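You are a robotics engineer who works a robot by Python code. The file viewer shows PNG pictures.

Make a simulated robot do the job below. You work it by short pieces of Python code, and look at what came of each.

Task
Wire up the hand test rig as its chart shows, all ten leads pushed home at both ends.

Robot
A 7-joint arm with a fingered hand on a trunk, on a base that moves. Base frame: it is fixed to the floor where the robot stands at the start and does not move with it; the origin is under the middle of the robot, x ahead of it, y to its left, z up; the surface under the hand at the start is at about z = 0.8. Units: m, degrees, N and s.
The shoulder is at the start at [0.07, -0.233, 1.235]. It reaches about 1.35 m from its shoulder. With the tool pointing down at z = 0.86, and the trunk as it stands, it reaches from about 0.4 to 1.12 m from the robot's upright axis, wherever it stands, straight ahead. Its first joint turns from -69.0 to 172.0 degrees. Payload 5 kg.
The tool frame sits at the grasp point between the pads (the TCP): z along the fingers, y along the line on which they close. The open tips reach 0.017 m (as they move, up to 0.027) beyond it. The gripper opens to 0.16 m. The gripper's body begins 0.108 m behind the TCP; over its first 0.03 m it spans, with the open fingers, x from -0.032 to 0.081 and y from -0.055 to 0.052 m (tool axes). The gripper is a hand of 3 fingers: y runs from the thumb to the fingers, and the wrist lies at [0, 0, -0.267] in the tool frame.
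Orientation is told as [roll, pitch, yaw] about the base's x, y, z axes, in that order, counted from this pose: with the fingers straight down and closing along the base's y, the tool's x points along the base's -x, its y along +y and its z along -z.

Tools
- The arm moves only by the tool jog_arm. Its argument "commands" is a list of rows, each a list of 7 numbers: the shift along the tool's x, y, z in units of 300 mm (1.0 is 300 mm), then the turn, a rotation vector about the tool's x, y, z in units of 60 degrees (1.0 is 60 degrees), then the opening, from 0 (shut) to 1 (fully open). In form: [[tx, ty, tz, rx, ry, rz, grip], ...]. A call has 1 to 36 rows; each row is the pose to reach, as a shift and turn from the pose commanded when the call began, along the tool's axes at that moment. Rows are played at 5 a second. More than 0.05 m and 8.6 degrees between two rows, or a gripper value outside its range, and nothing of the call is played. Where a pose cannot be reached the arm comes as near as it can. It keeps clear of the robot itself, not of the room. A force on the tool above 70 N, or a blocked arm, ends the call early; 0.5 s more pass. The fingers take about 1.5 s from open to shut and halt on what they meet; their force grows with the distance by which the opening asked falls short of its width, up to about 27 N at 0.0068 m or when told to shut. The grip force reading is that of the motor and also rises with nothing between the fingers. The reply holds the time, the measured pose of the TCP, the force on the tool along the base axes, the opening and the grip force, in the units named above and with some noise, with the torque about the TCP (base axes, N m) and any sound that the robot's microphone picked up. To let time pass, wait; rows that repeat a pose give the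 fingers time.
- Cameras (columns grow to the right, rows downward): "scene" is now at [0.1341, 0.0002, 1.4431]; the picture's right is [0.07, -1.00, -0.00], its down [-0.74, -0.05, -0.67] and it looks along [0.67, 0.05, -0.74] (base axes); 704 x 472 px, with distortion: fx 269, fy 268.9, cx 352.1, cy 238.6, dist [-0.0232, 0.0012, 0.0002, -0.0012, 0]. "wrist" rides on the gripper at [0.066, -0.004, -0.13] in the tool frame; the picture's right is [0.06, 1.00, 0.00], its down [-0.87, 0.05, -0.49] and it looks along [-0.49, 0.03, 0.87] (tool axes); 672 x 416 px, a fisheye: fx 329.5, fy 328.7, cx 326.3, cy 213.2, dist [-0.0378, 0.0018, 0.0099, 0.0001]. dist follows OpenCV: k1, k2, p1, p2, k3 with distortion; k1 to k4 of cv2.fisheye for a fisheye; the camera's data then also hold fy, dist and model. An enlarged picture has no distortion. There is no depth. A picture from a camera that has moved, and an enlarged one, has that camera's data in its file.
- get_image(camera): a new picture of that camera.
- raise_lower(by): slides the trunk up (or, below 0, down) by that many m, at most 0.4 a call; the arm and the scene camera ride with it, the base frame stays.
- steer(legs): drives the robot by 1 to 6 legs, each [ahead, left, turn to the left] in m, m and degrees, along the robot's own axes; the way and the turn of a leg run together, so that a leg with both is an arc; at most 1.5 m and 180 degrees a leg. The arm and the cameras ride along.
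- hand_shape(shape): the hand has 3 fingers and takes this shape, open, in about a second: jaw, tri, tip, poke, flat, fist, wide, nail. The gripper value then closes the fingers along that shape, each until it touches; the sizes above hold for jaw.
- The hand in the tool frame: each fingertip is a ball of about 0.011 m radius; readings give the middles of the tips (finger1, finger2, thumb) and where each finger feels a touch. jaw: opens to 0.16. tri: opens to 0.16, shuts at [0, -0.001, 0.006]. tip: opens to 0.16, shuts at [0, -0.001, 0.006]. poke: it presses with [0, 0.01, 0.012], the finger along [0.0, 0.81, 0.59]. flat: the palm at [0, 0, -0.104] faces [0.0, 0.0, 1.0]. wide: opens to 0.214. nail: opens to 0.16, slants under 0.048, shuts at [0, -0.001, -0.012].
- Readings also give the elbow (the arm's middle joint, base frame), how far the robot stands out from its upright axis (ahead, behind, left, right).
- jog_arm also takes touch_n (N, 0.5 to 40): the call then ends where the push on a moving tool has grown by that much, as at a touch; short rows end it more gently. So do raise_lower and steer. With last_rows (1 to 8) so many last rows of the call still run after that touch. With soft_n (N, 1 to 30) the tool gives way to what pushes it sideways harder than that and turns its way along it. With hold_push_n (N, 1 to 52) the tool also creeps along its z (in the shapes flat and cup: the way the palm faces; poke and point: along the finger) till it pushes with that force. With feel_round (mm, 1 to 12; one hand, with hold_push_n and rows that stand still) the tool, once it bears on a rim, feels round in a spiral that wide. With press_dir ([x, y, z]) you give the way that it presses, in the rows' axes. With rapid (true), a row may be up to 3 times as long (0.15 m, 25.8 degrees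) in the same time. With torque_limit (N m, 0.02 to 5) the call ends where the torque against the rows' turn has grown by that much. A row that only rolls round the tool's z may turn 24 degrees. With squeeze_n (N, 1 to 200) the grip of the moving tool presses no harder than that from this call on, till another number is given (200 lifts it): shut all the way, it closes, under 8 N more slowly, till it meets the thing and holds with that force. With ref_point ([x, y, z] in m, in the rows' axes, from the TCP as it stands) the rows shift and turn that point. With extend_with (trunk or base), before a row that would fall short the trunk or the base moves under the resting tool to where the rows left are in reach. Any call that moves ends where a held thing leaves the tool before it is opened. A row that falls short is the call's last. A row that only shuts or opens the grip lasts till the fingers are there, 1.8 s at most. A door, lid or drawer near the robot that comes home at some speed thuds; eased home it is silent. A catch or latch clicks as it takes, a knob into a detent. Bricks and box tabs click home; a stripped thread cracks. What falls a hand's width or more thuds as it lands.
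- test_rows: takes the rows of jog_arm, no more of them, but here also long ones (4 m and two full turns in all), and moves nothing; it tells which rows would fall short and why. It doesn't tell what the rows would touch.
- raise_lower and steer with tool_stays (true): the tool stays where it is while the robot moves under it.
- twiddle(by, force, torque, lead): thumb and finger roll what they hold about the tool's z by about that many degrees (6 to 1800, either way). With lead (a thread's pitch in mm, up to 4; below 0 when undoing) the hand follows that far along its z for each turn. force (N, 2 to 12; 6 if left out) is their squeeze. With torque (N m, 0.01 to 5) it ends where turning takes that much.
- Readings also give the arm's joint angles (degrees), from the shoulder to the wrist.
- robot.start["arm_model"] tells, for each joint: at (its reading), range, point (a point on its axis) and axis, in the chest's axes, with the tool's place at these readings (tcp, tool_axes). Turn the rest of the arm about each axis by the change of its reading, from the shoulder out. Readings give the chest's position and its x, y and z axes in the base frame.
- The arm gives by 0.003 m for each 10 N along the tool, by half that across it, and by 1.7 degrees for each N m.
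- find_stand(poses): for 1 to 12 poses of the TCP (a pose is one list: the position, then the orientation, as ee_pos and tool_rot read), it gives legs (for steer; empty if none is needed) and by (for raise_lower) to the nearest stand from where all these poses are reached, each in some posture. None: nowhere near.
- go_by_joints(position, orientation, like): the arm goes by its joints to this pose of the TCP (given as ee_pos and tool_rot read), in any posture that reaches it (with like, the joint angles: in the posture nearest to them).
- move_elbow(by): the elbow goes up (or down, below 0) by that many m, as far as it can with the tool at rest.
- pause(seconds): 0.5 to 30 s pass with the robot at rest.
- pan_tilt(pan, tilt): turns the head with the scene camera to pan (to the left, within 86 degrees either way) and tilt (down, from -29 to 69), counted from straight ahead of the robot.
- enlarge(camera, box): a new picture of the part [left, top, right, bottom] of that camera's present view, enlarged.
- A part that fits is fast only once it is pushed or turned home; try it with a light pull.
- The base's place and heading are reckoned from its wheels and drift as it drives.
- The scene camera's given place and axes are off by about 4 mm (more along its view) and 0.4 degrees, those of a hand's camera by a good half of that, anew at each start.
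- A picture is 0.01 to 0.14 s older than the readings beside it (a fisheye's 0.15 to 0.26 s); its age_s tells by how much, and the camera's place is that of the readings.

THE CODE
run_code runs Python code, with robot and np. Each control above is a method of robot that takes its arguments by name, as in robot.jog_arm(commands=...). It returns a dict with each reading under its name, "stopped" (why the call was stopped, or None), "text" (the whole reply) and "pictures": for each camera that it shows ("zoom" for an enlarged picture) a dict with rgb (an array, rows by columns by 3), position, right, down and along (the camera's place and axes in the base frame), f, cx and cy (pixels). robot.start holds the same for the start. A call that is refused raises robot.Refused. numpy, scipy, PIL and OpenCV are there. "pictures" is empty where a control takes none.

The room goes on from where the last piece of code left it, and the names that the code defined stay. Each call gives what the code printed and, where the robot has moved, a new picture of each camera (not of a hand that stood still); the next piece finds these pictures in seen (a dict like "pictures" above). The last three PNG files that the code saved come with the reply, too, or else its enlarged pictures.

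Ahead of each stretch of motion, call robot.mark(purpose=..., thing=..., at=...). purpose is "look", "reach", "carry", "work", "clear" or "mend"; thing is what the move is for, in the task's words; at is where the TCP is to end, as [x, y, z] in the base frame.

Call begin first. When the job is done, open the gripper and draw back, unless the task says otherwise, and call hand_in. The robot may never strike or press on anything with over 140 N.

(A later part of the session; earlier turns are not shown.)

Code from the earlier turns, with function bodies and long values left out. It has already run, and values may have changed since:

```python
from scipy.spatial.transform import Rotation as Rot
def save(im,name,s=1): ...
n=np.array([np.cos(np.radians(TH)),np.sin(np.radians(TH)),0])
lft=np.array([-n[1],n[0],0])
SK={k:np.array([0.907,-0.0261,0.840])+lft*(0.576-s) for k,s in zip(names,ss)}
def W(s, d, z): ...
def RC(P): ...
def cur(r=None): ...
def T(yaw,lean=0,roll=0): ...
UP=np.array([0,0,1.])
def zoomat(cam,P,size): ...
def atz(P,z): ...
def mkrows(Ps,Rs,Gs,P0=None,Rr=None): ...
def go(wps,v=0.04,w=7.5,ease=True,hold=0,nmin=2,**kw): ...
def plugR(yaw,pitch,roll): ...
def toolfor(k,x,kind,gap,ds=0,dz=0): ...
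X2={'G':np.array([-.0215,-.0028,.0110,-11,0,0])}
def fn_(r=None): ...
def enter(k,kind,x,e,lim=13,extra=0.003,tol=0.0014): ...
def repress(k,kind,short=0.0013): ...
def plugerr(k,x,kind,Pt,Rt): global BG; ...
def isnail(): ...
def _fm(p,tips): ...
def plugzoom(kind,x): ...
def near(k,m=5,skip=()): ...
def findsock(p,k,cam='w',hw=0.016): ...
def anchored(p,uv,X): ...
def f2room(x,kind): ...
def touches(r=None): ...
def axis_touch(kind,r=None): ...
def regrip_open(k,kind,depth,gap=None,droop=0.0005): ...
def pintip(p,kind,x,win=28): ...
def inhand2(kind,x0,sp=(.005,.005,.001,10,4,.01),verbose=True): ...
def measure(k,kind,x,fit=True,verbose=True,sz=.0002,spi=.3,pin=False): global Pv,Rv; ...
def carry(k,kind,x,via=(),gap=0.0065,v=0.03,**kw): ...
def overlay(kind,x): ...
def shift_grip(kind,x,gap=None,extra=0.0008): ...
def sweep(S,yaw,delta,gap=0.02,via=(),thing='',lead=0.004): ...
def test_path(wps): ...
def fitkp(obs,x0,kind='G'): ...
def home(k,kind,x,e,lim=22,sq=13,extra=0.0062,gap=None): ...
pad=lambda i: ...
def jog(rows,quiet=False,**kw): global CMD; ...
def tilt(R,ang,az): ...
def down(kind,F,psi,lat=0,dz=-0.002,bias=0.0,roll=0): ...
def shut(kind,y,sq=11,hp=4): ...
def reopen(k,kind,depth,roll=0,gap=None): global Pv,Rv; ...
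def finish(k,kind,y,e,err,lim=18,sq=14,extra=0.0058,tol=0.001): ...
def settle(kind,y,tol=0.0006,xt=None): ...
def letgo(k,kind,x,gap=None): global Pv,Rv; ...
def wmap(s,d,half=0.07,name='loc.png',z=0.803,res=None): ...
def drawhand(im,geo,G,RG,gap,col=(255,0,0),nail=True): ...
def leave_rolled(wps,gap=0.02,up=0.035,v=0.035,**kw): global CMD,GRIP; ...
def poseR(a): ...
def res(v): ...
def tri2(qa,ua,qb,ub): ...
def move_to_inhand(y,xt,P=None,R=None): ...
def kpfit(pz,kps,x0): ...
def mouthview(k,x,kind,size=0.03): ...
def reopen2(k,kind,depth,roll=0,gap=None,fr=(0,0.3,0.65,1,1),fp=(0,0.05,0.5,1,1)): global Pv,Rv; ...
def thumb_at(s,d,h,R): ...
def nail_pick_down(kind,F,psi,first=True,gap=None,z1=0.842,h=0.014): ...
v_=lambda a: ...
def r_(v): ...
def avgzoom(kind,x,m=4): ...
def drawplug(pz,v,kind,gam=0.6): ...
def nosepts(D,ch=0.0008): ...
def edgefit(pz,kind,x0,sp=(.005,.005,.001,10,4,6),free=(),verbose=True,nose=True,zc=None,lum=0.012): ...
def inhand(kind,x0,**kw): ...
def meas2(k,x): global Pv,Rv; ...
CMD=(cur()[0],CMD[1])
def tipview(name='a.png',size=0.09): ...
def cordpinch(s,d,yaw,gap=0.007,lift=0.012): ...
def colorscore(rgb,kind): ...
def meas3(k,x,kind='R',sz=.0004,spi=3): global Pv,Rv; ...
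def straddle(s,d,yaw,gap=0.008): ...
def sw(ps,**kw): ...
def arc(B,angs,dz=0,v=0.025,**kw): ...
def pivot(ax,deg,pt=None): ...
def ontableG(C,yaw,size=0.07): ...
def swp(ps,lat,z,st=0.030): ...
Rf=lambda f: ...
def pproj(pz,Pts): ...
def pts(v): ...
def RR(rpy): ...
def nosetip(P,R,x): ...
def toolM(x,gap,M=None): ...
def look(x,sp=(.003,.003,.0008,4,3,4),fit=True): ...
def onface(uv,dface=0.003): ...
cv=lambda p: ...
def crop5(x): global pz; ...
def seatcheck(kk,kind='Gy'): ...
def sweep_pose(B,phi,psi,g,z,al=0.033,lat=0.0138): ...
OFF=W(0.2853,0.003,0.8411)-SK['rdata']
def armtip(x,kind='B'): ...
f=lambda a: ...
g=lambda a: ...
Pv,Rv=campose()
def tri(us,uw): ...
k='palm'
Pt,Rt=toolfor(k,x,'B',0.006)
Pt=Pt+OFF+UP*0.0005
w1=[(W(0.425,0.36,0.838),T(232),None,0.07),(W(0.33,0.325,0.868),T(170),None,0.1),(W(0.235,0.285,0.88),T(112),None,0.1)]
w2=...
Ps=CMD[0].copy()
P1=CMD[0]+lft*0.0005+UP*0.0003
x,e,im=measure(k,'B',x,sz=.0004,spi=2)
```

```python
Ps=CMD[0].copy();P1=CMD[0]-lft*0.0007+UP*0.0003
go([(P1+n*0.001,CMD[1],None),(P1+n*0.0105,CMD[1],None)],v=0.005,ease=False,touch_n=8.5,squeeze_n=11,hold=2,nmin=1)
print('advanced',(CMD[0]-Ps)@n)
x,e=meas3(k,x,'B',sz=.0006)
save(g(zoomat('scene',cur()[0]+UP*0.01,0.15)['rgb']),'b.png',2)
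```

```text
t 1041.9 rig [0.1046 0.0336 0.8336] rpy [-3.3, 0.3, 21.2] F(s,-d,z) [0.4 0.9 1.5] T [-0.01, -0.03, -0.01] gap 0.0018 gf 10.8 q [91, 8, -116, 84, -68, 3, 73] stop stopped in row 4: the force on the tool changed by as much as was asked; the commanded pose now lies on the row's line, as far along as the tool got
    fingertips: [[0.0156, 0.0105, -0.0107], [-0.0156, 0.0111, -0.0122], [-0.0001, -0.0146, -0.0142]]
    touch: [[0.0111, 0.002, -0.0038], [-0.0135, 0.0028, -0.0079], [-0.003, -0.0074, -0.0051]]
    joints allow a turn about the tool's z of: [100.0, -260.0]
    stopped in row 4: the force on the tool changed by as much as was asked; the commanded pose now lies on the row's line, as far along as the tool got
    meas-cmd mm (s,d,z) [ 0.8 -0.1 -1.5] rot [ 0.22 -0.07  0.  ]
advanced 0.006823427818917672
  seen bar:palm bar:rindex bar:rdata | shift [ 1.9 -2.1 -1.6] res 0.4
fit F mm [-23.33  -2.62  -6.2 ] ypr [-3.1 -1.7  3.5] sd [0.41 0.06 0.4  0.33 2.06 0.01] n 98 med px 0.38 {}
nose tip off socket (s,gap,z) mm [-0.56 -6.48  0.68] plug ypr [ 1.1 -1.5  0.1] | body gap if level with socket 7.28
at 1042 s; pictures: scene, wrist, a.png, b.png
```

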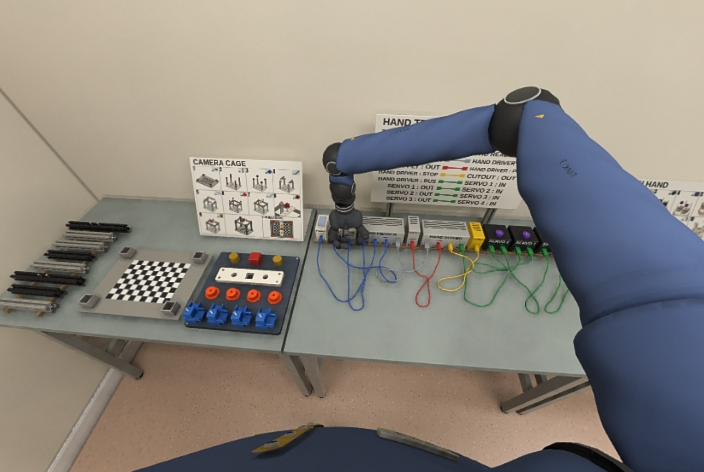

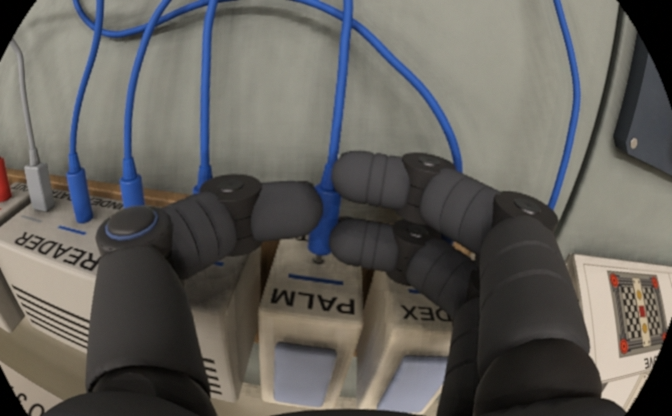

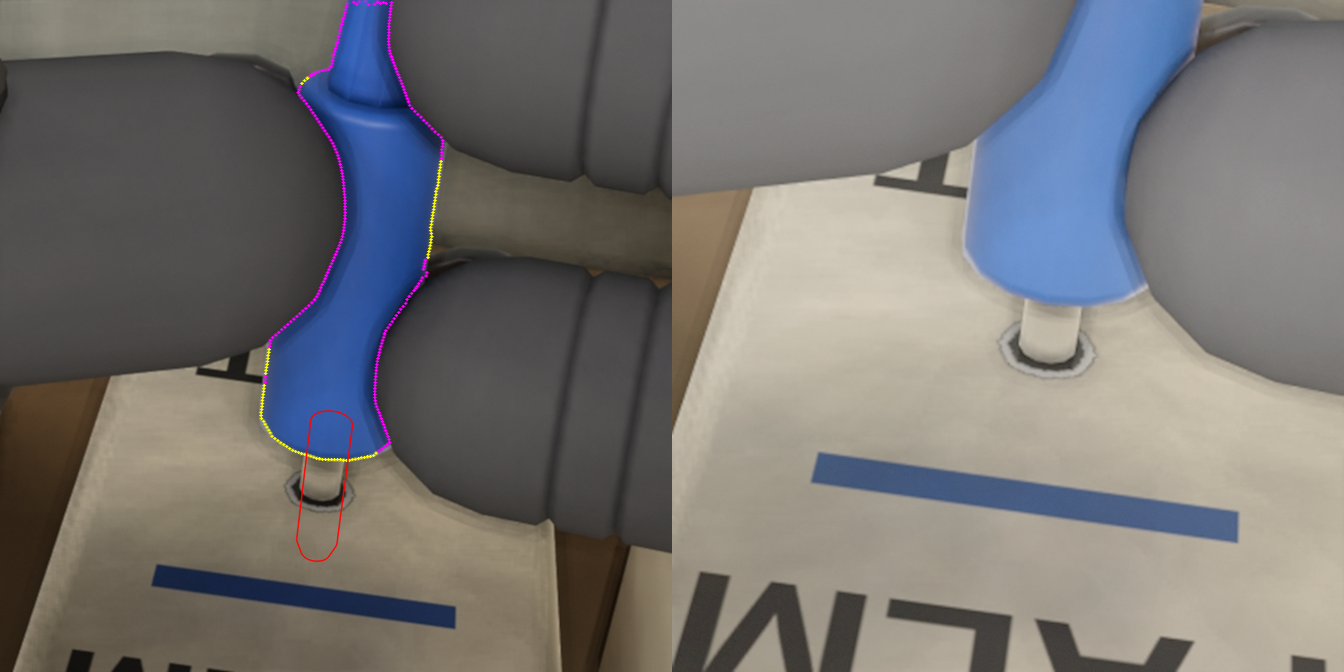

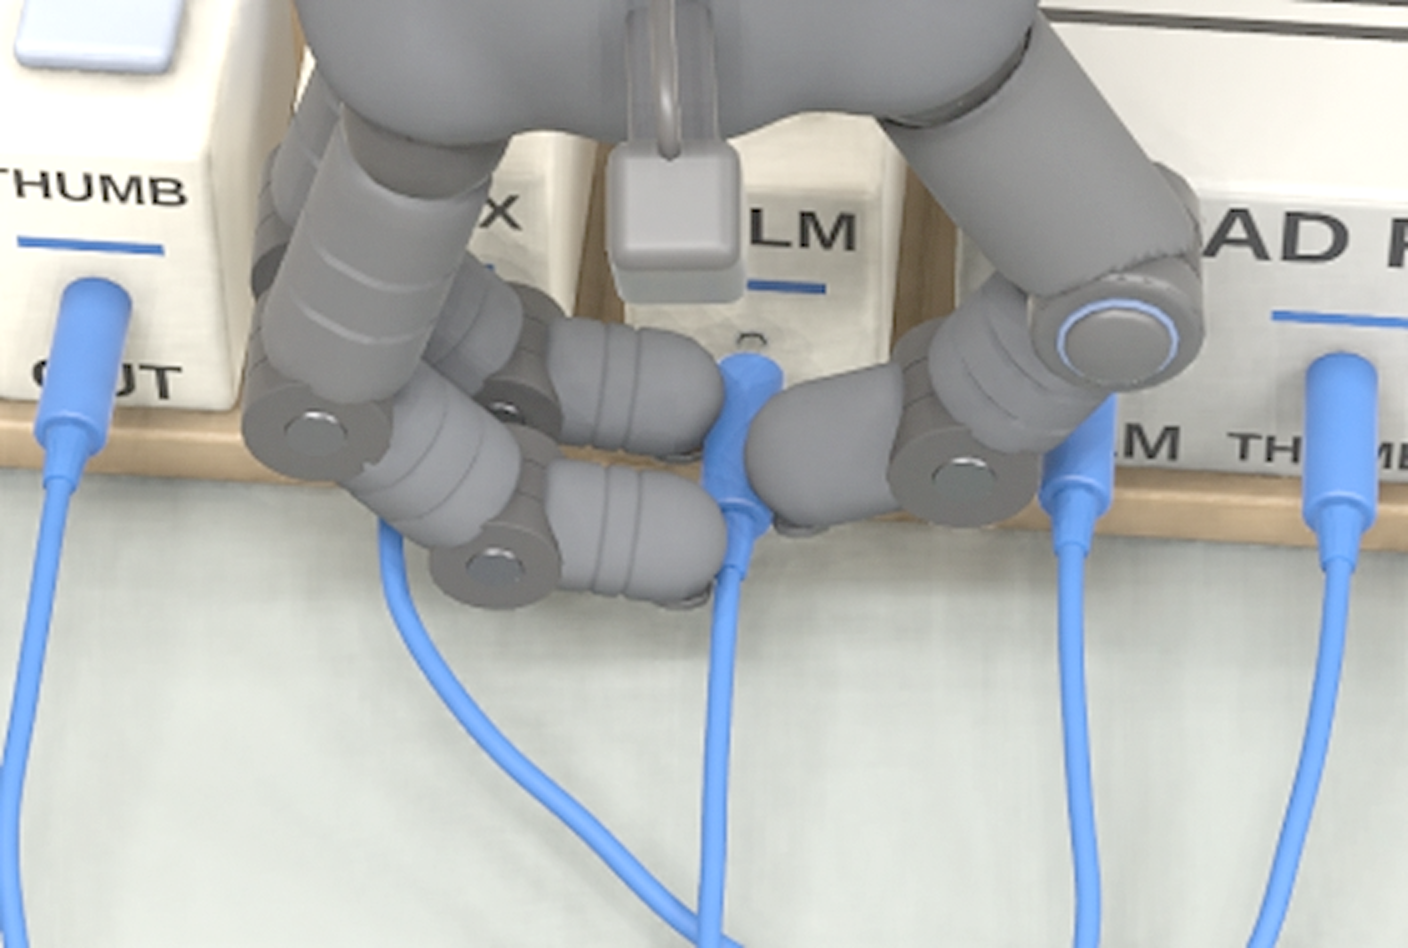

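```python
Xs=X2['B'].copy();X2['B']=np.array([-.0262,-.0028,-.0102,-6.0,0,0])
y,e,err,im=reopen2(k,'B',0.0066,roll=3.8,gap=0.0094,fr=(0,0,.5,1,1,1),fp=(0,0,.5,1,1,1))
X2['B']=Xs
save(np.hstack([im,mouthview(k,y,'B',0.035)[:,:672]]),'a.png')
save(g(zoomat('scene',cur()[0]+UP*0.01,0.15)['rgb']),'b.png',2)
```

```text
t 1043.8 rig [0.1072 0.0349 0.8305] rpy [-3.3, 0.2, 23.0] F(s,-d,z) [3.9 1.  6. ] T [0.26, 0.05, -0.12] gap 0.0081 gf 0.0 q [91, 8, -116, 84, -68, 3, 71] stop None
    mean force: [2.09, -2.75, 5.62]
    fingertips: [[0.0154, 0.0125, -0.0106], [-0.0145, 0.0139, -0.0127], [-0.0004, -0.0164, -0.013]]
    touch: [-, [-0.017, 0.0497, -0.0158], [0.0009, -0.05, -0.0105]]
    joints allow a turn about the tool's z of: [100.0, -260.0]
    meas-cmd mm (s,d,z) [ 1.9 -1.6 -0.6] rot [ 0.65  0.01 -0.1 ]
  seen bar:palm bar:rdata | shift [ 2.  -2.9 -0.3] res 0.4
fit F mm [-23.91  -1.49  -8.6 ] ypr [-3.1 -0.5  3.8] sd [0.44 0.05 0.48 0.31 1.74 0.01] n 130 med px 0.53 {}
nose tip off socket (s,gap,z) mm [-0.63 -6.25  0.53] plug ypr [ 2.8 -0.5  0.4] | body gap if level with socket 7.43
front on the true axis [-23.9  -1.1  -8.7] wanted [-26.2  -2.8 -10.2]
at 1044 s; pictures: scene, wrist, a.png, b.png
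```

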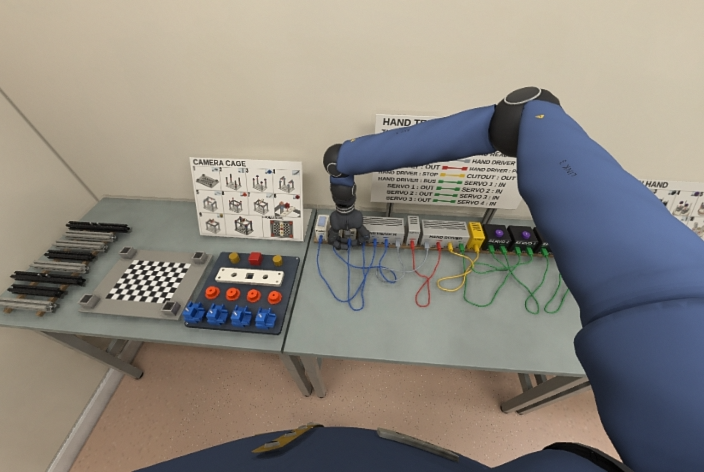

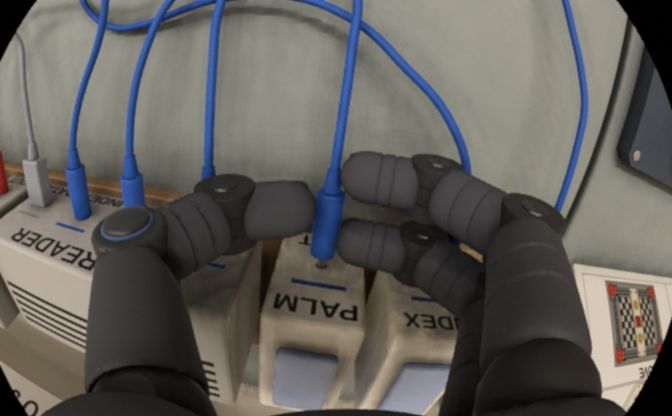

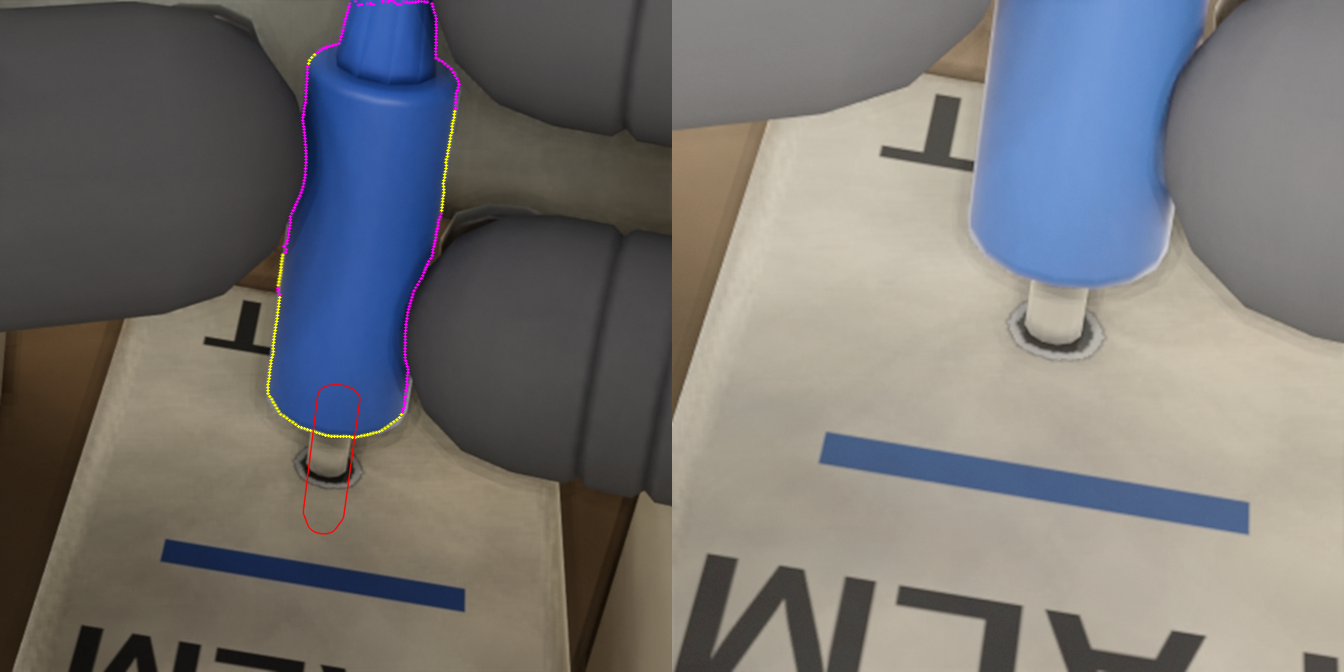

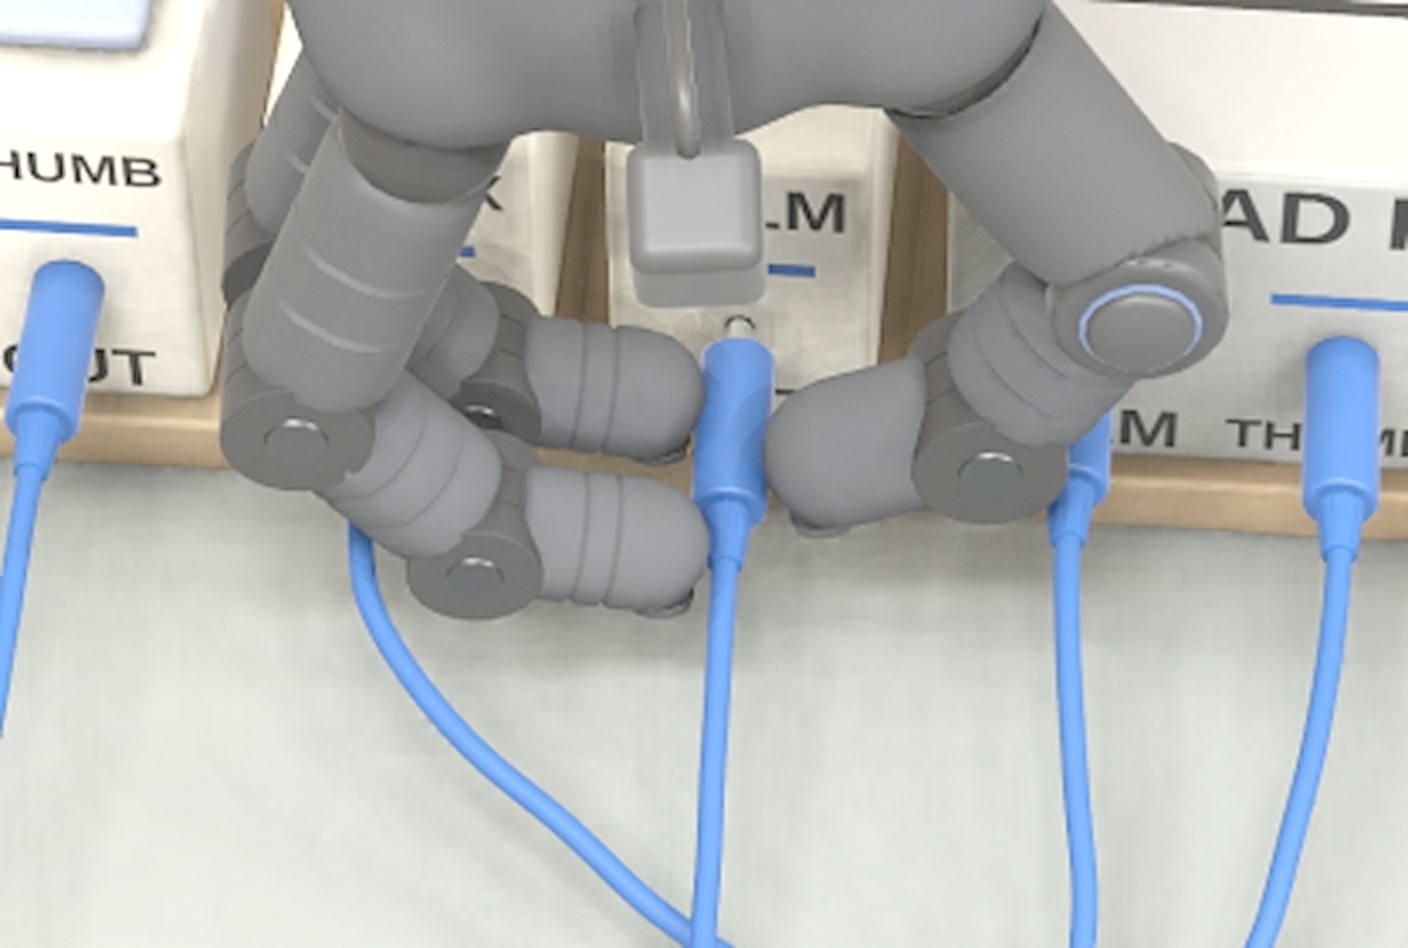

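```python
R=CMD[1];P1=CMD[0]+UP*0.0004+n*0.0005
jog(mkrows([P1]*3,[R]*3,[0,0,0]),squeeze_n=17)
x=np.array([-.024,-.002,-.0085,-4.5,-0.5,3.8])
x,e=meas3(k,x,'B',sz=.0008)
```

```text
t 1044.8 rig [0.107  0.0354 0.8301] rpy [-3.6, 0.4, 23.2] F(s,-d,z) [0.9 0.7 3.1] T [0.1, 0.0, -0.05] gap 0.0032 gf 5.3 q [91, 8, -116, 84, -68, 3, 71] stop None
    mean force: [1.59, -1.6, 3.04]
    fingertips: [[0.0148, 0.0112, -0.0122], [-0.0156, 0.0122, -0.0116], [-0.0006, -0.0139, -0.0125]]
    touch: [[0.0147, 0.0033, -0.0058], [-0.0153, 0.004, -0.0088], [-0.0009, -0.0057, -0.0077]]
    joints allow a turn about the tool's z of: [100.0, -260.0]
    meas-cmd mm (s,d,z) [ 1.8 -0.6 -1.4] rot [0.3  0.08 0.1 ]
  seen bar:palm bar:rindex bar:rdata | shift [ 2.3 -1.6 -0.3] res 0.5
fit F mm [-24.7   -2.08  -8.02] ypr [-3.8 -2.2  3.8] sd [0.6  0.06 0.74 0.37 2.21 0.01] n 103 med px 0.53 {}
nose tip off socket (s,gap,z) mm [-0.53 -6.47  0.15] plug ypr [ 2.3 -2.1  0.3] | body gap if level with socket 7.77
at 1045 s; pictures: scene, wrist, a.png
```

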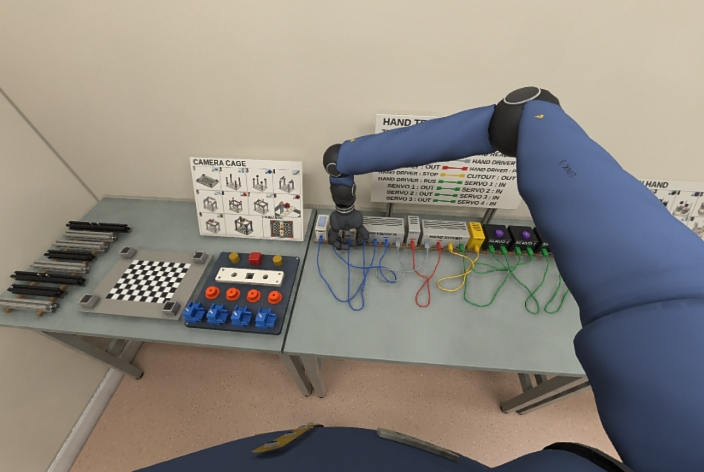

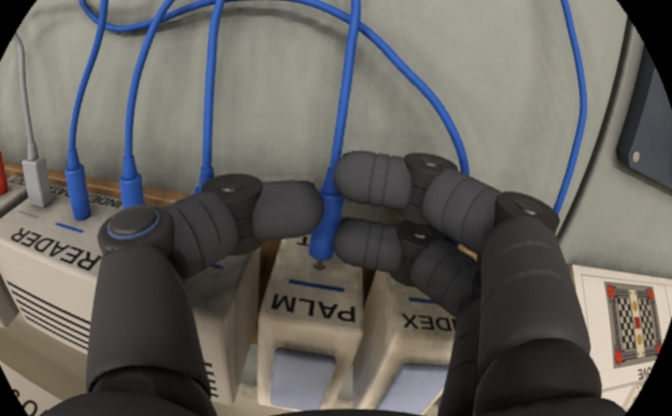

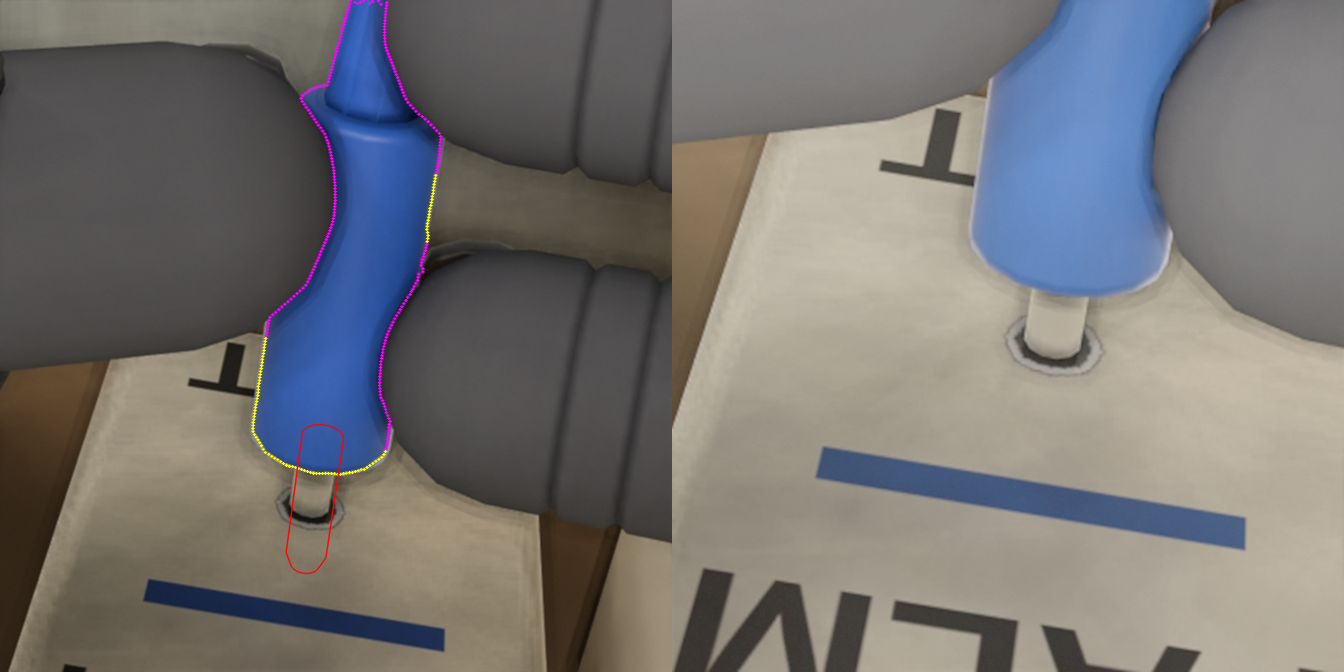

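```python
Ps=CMD[0].copy()
go([(CMD[0]+n*0.001+UP*0.0006+lft*0.0003,CMD[1],0),(CMD[0]+n*0.0085+UP*0.0006+lft*0.0003,CMD[1],0)],v=0.005,ease=False,touch_n=15,squeeze_n=18,hold=2,nmin=1)
print('advanced',(CMD[0]-Ps)@n)
x,e=meas3(k,x,'B',sz=.0008)
```

```text
t 1046.1 rig [0.1052 0.0311 0.8313] rpy [-3.7, 0.4, 23.2] F(s,-d,z) [  1.9 -10.7   4.9] T [0.08, -0.13, -0.02] gap 0.0028 gf 12.2 q [91, 7, -116, 83, -68, 3, 71] stop None
    mean force: [-8.07, -4.35, 4.62]
    fingertips: [[0.0145, 0.0108, -0.0106], [-0.0156, 0.0122, -0.0116], [-0.0006, -0.0139, -0.0125]]
    touch: [[0.0128, 0.0036, -0.0031], [-0.0153, 0.0032, -0.0086], [-0.002, -0.0063, -0.0063]]
    joints allow a turn about the tool's z of: [110.0, -260.0]
    meas-cmd mm (s,d,z) [ 0.3  3.6 -0.8] rot [0.21 0.04 0.1 ]
advanced 0.008500000000000002
  seen bar:palm bar:rdata | shift [ 2.7 -2.7 -2. ] res 0.2
fit F mm [-19.85  -1.7   -7.17] ypr [-4.  -6.6  3.8] sd [0.32 0.07 0.39 0.25 2.04 0.01] n 84 med px 0.57 {}
nose tip off socket (s,gap,z) mm [-0.65 -6.74  1.39] plug ypr [ 2.5 -6.5  0. ] | body gap if level with socket 7.29
at 1046 s; pictures: scene, wrist, a.png
```

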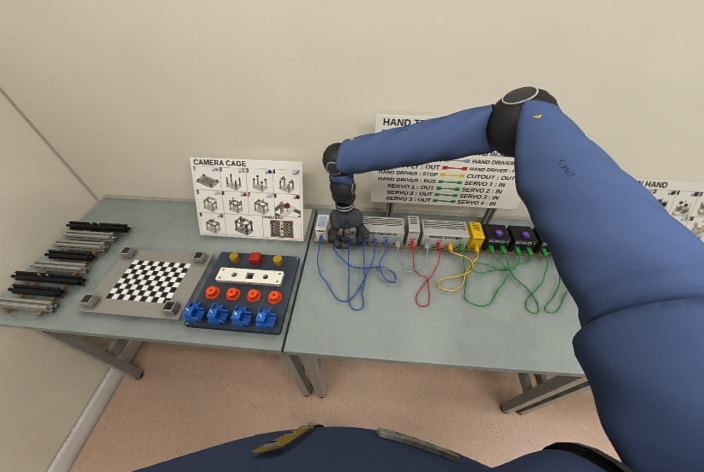

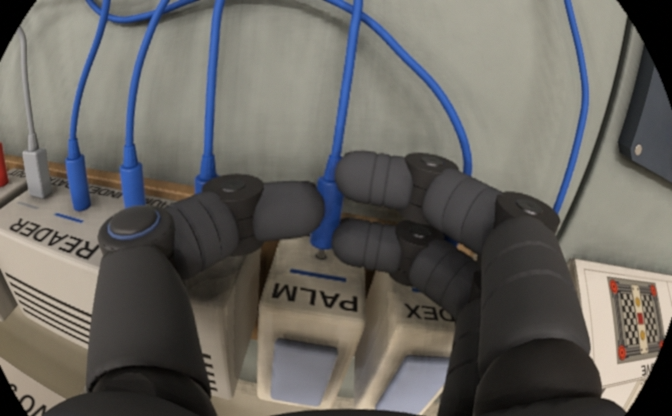

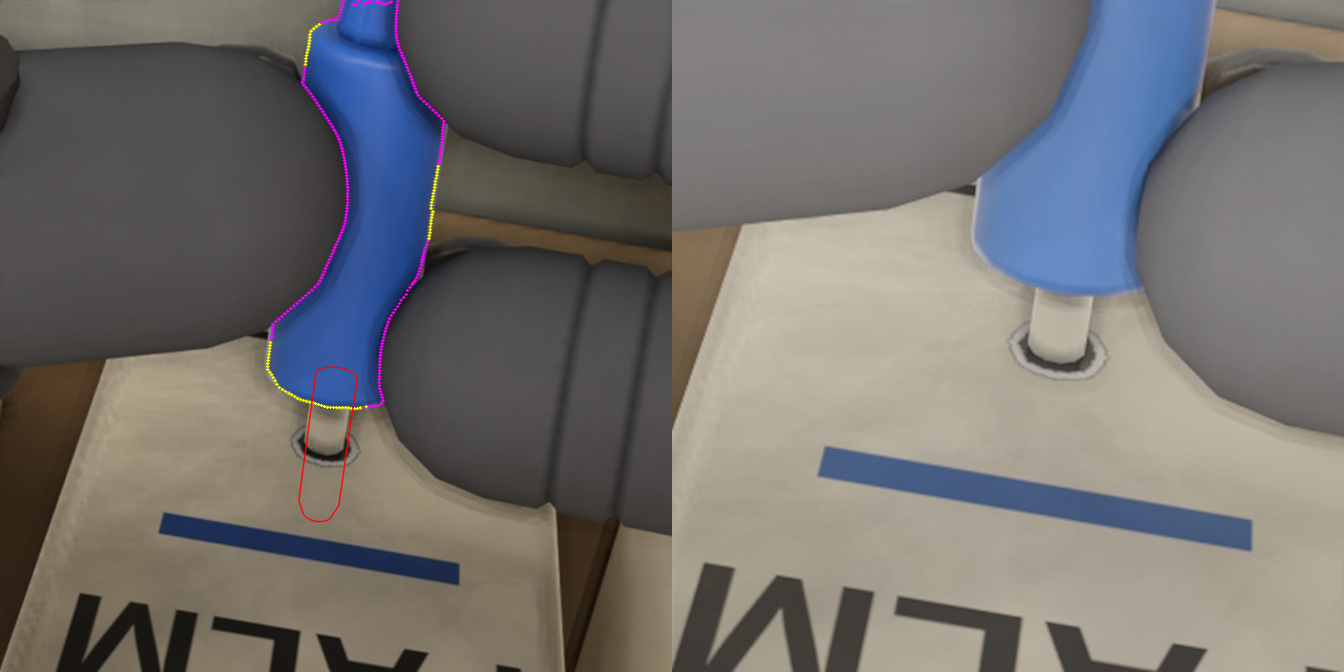

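```python
robot.mark(purpose='mend',thing='palm lead plug, change to the jaw grip',at=list(W(0.107,0.06,0.892)))
R=CMD[1];P1=CMD[0]-n*0.003+UP*0.0022
jog(mkrows([CMD[0]-n*0.0025+UP*0.001,P1,P1,P1,P1+UP*0.004,P1+UP*0.010],[R]*6,[0,0,0.0105/.16,0.0105/.16,0.0105/.16,0.0105/.16]))
x0=np.array([-.020,-.002,0.005,-5,0,3.8])
y,e=meas3(k,x0,'B',sz=.003,spi=4)
```

```text
t 1048.5 rig [0.105  0.031  0.8425] rpy [-3.8, 0.4, 23.2] F(s,-d,z) [-0.2 -0.8  0.1] T [-0.04, -0.04, 0.03] gap 0.0105 gf 0.0 q [92, 7, -116, 84, -69, 4, 71] stop None
    fingertips: [[0.015, 0.0152, -0.0103], [-0.0154, 0.0169, -0.0111], [0.0, -0.018, -0.0125]]
    joints allow a turn about the tool's z of: [100.0, -260.0]
    meas-cmd mm (s,d,z) [ 0.1  0.5 -1.8] rot [0.12 0.   0.1 ]
  seen bar:palm bar:rindex bar:rdata | shift [ 1.6 -2.7  0. ] res 0.7
fit F mm [-20.51  -2.35   4.39] ypr [-4.9 -3.4  3.8] sd [0.45 0.08 0.72 0.25 1.76 0.01] n 174 med px 0.80 {}
nose tip off socket (s,gap,z) mm [-0.09 -7.45  0.03] plug ypr [ 1.4 -3.3 -0.1] | body gap if level with socket 7.02
at 1048 s; pictures: scene, wrist, a.png
```

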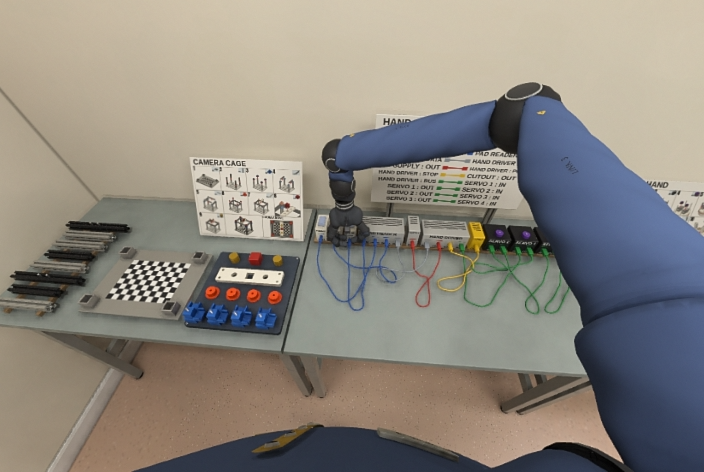

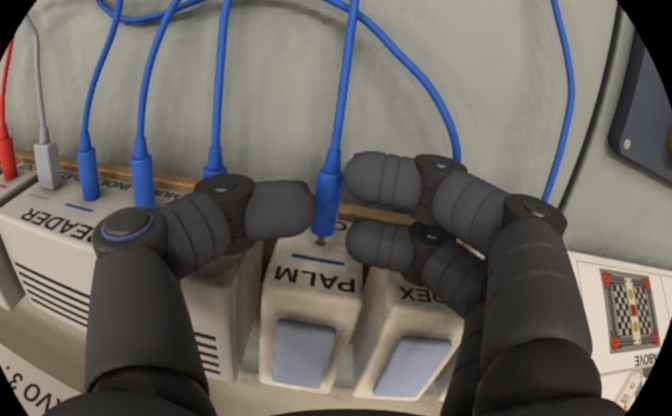

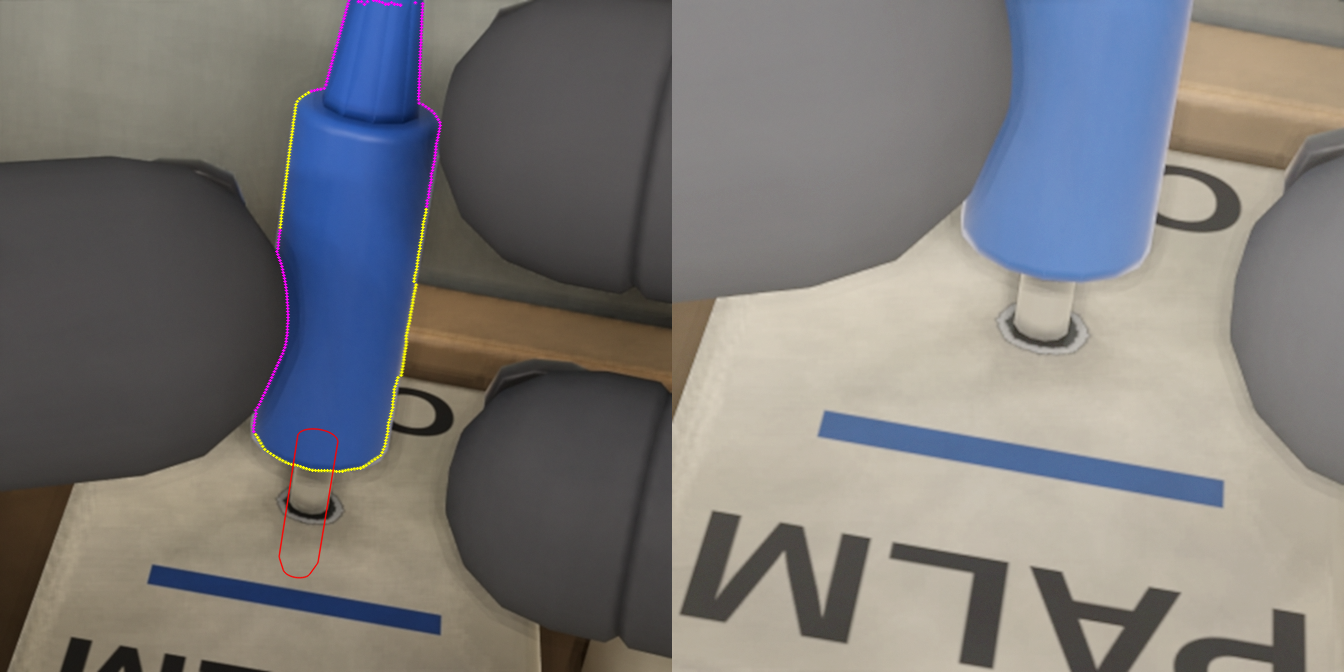

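```python
XJ=np.array([-.0258,-.002,.0042,-7,0,0])
Rj=np.array([n,lft,UP]).T@plugR(*XJ[3:6]).T;Fw=SK[k]-n*0.0071;Gj=Fw-Rj@XJ[:3]
Pj=CMD[0]+(Gj-Pv);Rjc=(Rj@Rv.T)@CMD[1];print(RC(Pj))
go([(CMD[0]+UP*0.015-n*0.004,CMD[1],0.016,0.04),(atz(Pj-n*0.018,0.89),Rjc,0.04,0.06)],ease=False,quiet=True)
LAST=robot.hand_shape(shape='jaw');GRIP=1.0
robot.mark(purpose='reach',thing='palm lead plug in PALM PAD OUT',at=list(Pj))
P0=CMD[0]
jog(mkrows([P0,atz(Pj-n*0.012,0.884),atz(Pj-n*0.006,0.876),atz(Pj-n*0.002,0.869),atz(Pj,0.865),atz(Pj,0.862),atz(Pj,0.860),atz(Pj,0.859),atz(Pj,0.859),atz(Pj,0.859)],[Rjc]*10,[0.7,0.45,0.25,0.14,0.13,0.13,0.13,0.13,0.13,0.13]))
x0=XJ.copy();x0[2]+=0.859-Pj[2]
y,e=meas3(k,x0,'B',sz=.003,spi=4)
print(RC(Pv),RC(Gj))
```

```text
[0.1063 0.0363 0.845 ]
t 1053.7 rig [0.1058 0.036  0.8573] rpy [-0.2, 0.3, 24.3] F(s,-d,z) [-0.6  0.3  0.3] T [0.06, 0.0, -0.01] gap 0.0216 gf 0.0 q [92, 10, -114, 87, -67, 3, 70] stop None
    mean force: [0.3, 0.06, 0.08]
    fingertips: [[0.0146, 0.018, 0.0059], [-0.0147, 0.018, 0.0051], [-0.0001, -0.0209, 0.0043]]
    joints allow a turn about the tool's z of: [110.0, -260.0]
    meas-cmd mm (s,d,z) [-0.6 -0.3 -1.7] rot [-0.21  0.13  0.26]
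  seen bar:palm bar:rindex bar:rdata | shift [ 3.  -2.1 -0.8] res 0.5
fit F mm [-26.92  -2.9   18.9 ] ypr [-5.4 -5.9 -0. ] sd [0.26 0.05 0.5  0.17 1.61 0.01] n 270 med px 1.10 {}
nose tip off socket (s,gap,z) mm [-0.27 -7.71  0.5 ] plug ypr [ 1.6 -5.8 -0.3] | body gap if level with socket 6.77
[0.1082 0.0333 0.8569] [0.109  0.033  0.8431]
at 1054 s; pictures: scene, wrist, a.png
```

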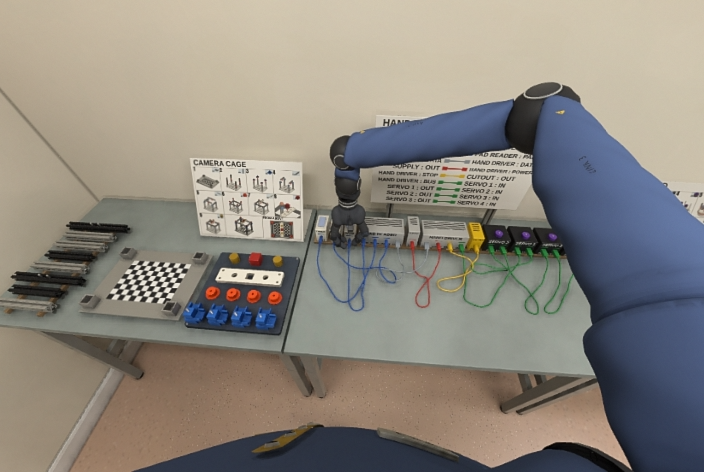

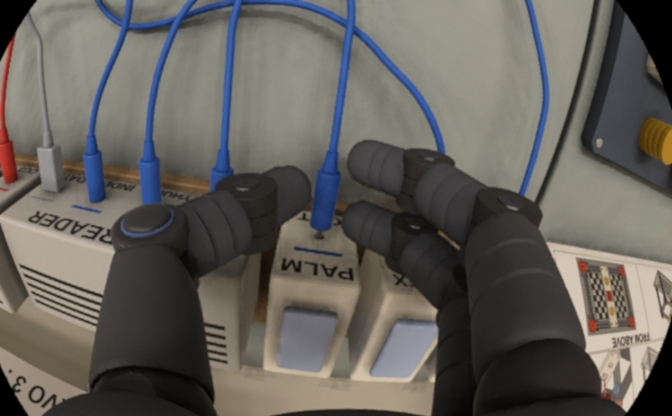

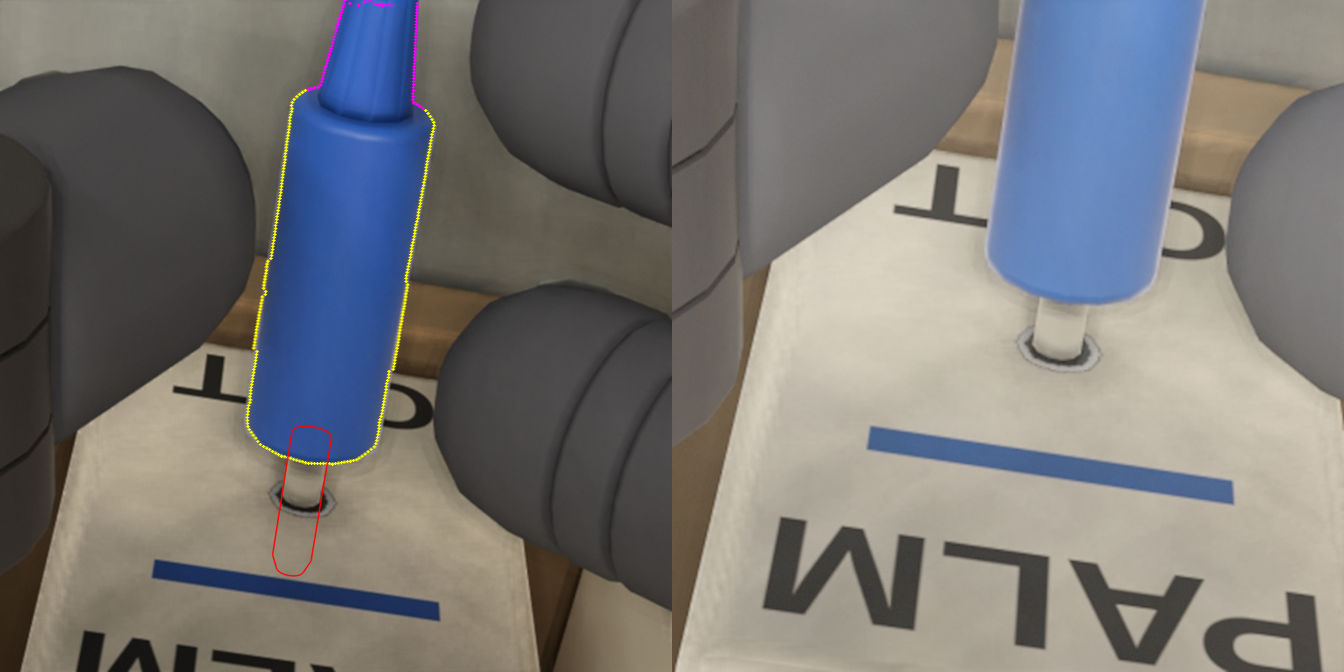

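```python
Q=Rot.from_rotvec(lft*np.radians(-4.0)).as_matrix();Mo=SK[k]-n*0.0
Gd=Mo+Q@(Gj-Mo);Rd=Q@Rj
Pc=CMD[0]+(Gd-Pv);Rc=(Rd@Rv.T)@CMD[1]
go([(Pc,Rc,0.0185)],v=0.015,hold=3,touch_n=3)
y,e=meas3(k,XJ.copy(),'B',sz=.002,spi=4)
print(RC(Pv),RC(Gd))
```

```text
t 1055.1 rig [0.1064 0.0371 0.8403] rpy [-0.2, -4.0, 24.2] F(s,-d,z) [ 0.3 -0.3  0.9] T [-0.01, -0.01, -0.03] gap 0.019 gf 0.1 q [91, 11, -114, 89, -65, -3, 72] stop None
    mean force: [0.02, -0.04, -0.09]
    fingertips: [[0.0151, 0.0205, 0.0071], [-0.0148, 0.0209, 0.0064], [0.0, -0.0216, 0.0053]]
    joints allow a turn about the tool's z of: [100.0, -260.0]
    meas-cmd mm (s,d,z) [-0.7  1.  -2.5] rot [0.08 0.06 0.09]
  seen bar:palm bar:rindex bar:rdata | shift [ 1.4 -2.8 -1.3] res 0.8
fit F mm [-27.04  -1.32   3.19] ypr [-5.2  1.3  0. ] sd [0.26 0.04 0.32 0.16 0.97 0.01] n 267 med px 1.12 {}
nose tip off socket (s,gap,z) mm [ 0.01 -6.97  0.3 ] plug ypr [ 1.7 -2.7 -0. ] | body gap if level with socket 7.30
[0.1102 0.0342 0.8398] [0.109  0.0332 0.8407]
at 1055 s; pictures: scene, wrist, a.png
```

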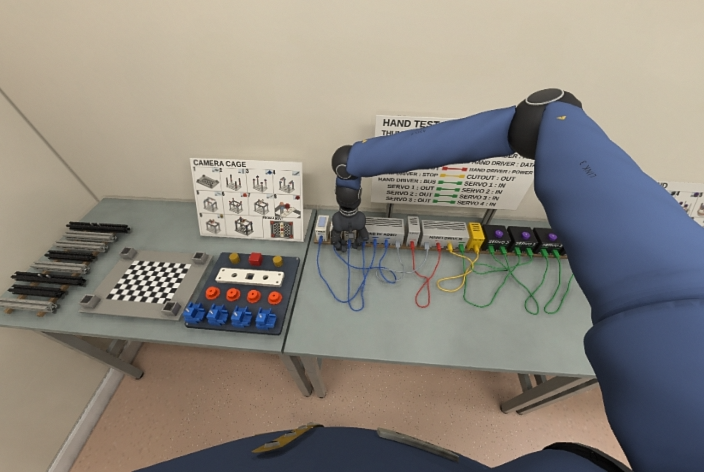

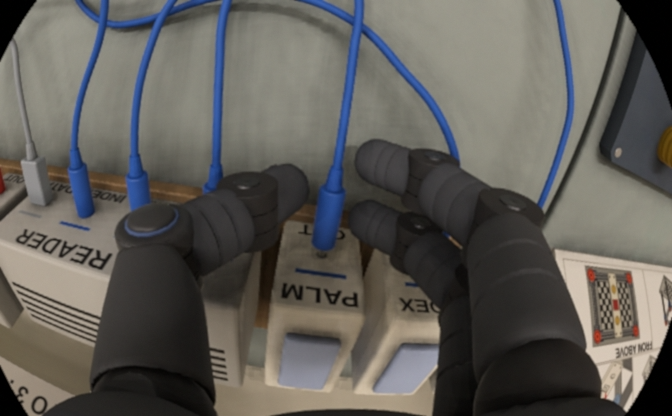

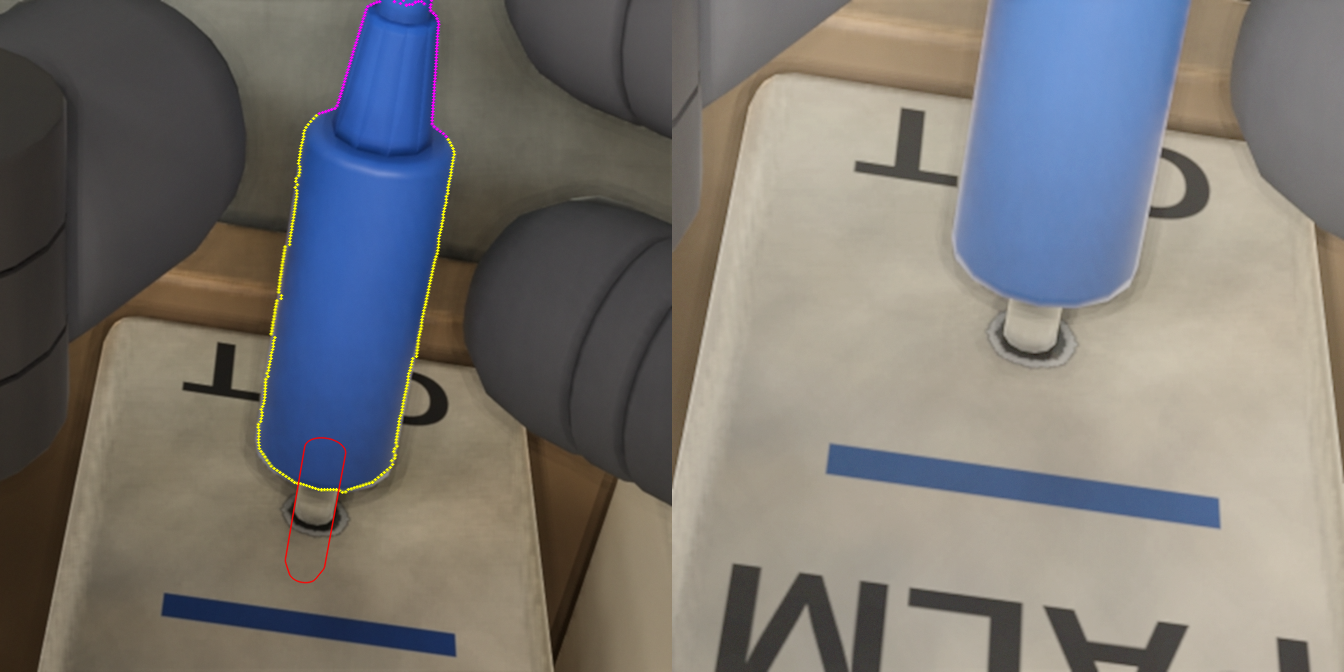

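```python
robot.mark(purpose='work',thing='palm lead plug home into PALM PAD OUT',at=list(CMD[0]+n*0.007))
R=CMD[1];P1=CMD[0]+UP*0.0012+n*0.0009+lft*0.0007
jog(mkrows([P1]*3,[R]*3,[GRIP,0,0]),squeeze_n=16)
Pv=Pv+(UP*0.0012+n*0.0009+lft*0.0007)
P2,R2=pivot(lft,3.0)
go([(P2,R2,0)],v=0.006,hold=2,ease=False,touch_n=6)
x,e=meas3(k,np.array([-.026,-.002,.004,-6,1,0]),'B',sz=.001,spi=3)
```

```text
t 1056.4 rig [0.1073 0.0363 0.8419] rpy [-0.2, -4.0, 24.2] F(s,-d,z) [-0.5 -0.5  0.3] T [0.02, -0.03, 0.02] gap 0.0053 gf 15.9 q [91, 11, -114, 89, -65, -3, 72] stop None
    mean force: [0.0, -0.06, 0.03]
    fingertips: [[0.0147, 0.0121, 0.0049], [-0.0152, 0.0132, 0.0055], [0.0002, -0.0152, 0.0053]]
    touch: [[0.0131, 0.0039, 0.0045], [-0.0157, 0.0053, 0.0057], [-0.0017, -0.0069, 0.004]]
    joints allow a turn about the tool's z of: [100.0, -260.0]
    meas-cmd mm (s,d,z) [ 0.9  1.  -2.1] rot [0.08 0.06 0.09]
t 1057.6 rig [0.1065 0.0367 0.8434] rpy [0.1, -1.2, 24.3] F(s,-d,z) [-0.5  0.5  0.3] T [0.01, -0.02, 0.0] gap 0.0042 gf 15.8 q [91, 11, -114, 87, -66, 1, 70] stop None
    mean force: [0.27, 0.55, -0.46]
    fingertips: [[0.0146, 0.0119, 0.0065], [-0.0152, 0.0132, 0.0055], [-0.0004, -0.0145, 0.0049]]
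    touch: [[0.0128, 0.0038, 0.0056], [-0.0148, 0.0044, 0.0053], [-0.0009, -0.0059, 0.0043]]
    joints allow a turn about the tool's z of: [110.0, -260.0]
    meas-cmd mm (s,d,z) [ 0.1  1.6 -2.4] rot [ 0.1  -0.12  0.2 ]
  seen bar:palm bar:rindex bar:rdata | shift [ 1.5 -2.1 -0.2] res 0.4
fit F mm [-26.94  -1.06   5.93] ypr [-3.9 -1.3 -0. ] sd [0.47 0.05 0.66 0.27 1.7  0.01] n 139 med px 0.60 {}
nose tip off socket (s,gap,z) mm [-0.41 -7.82  0.28] plug ypr [ 2.9 -2.6  0.1] | body gap if level with socket 6.39
at 1058 s; pictures: scene, wrist, a.png
```

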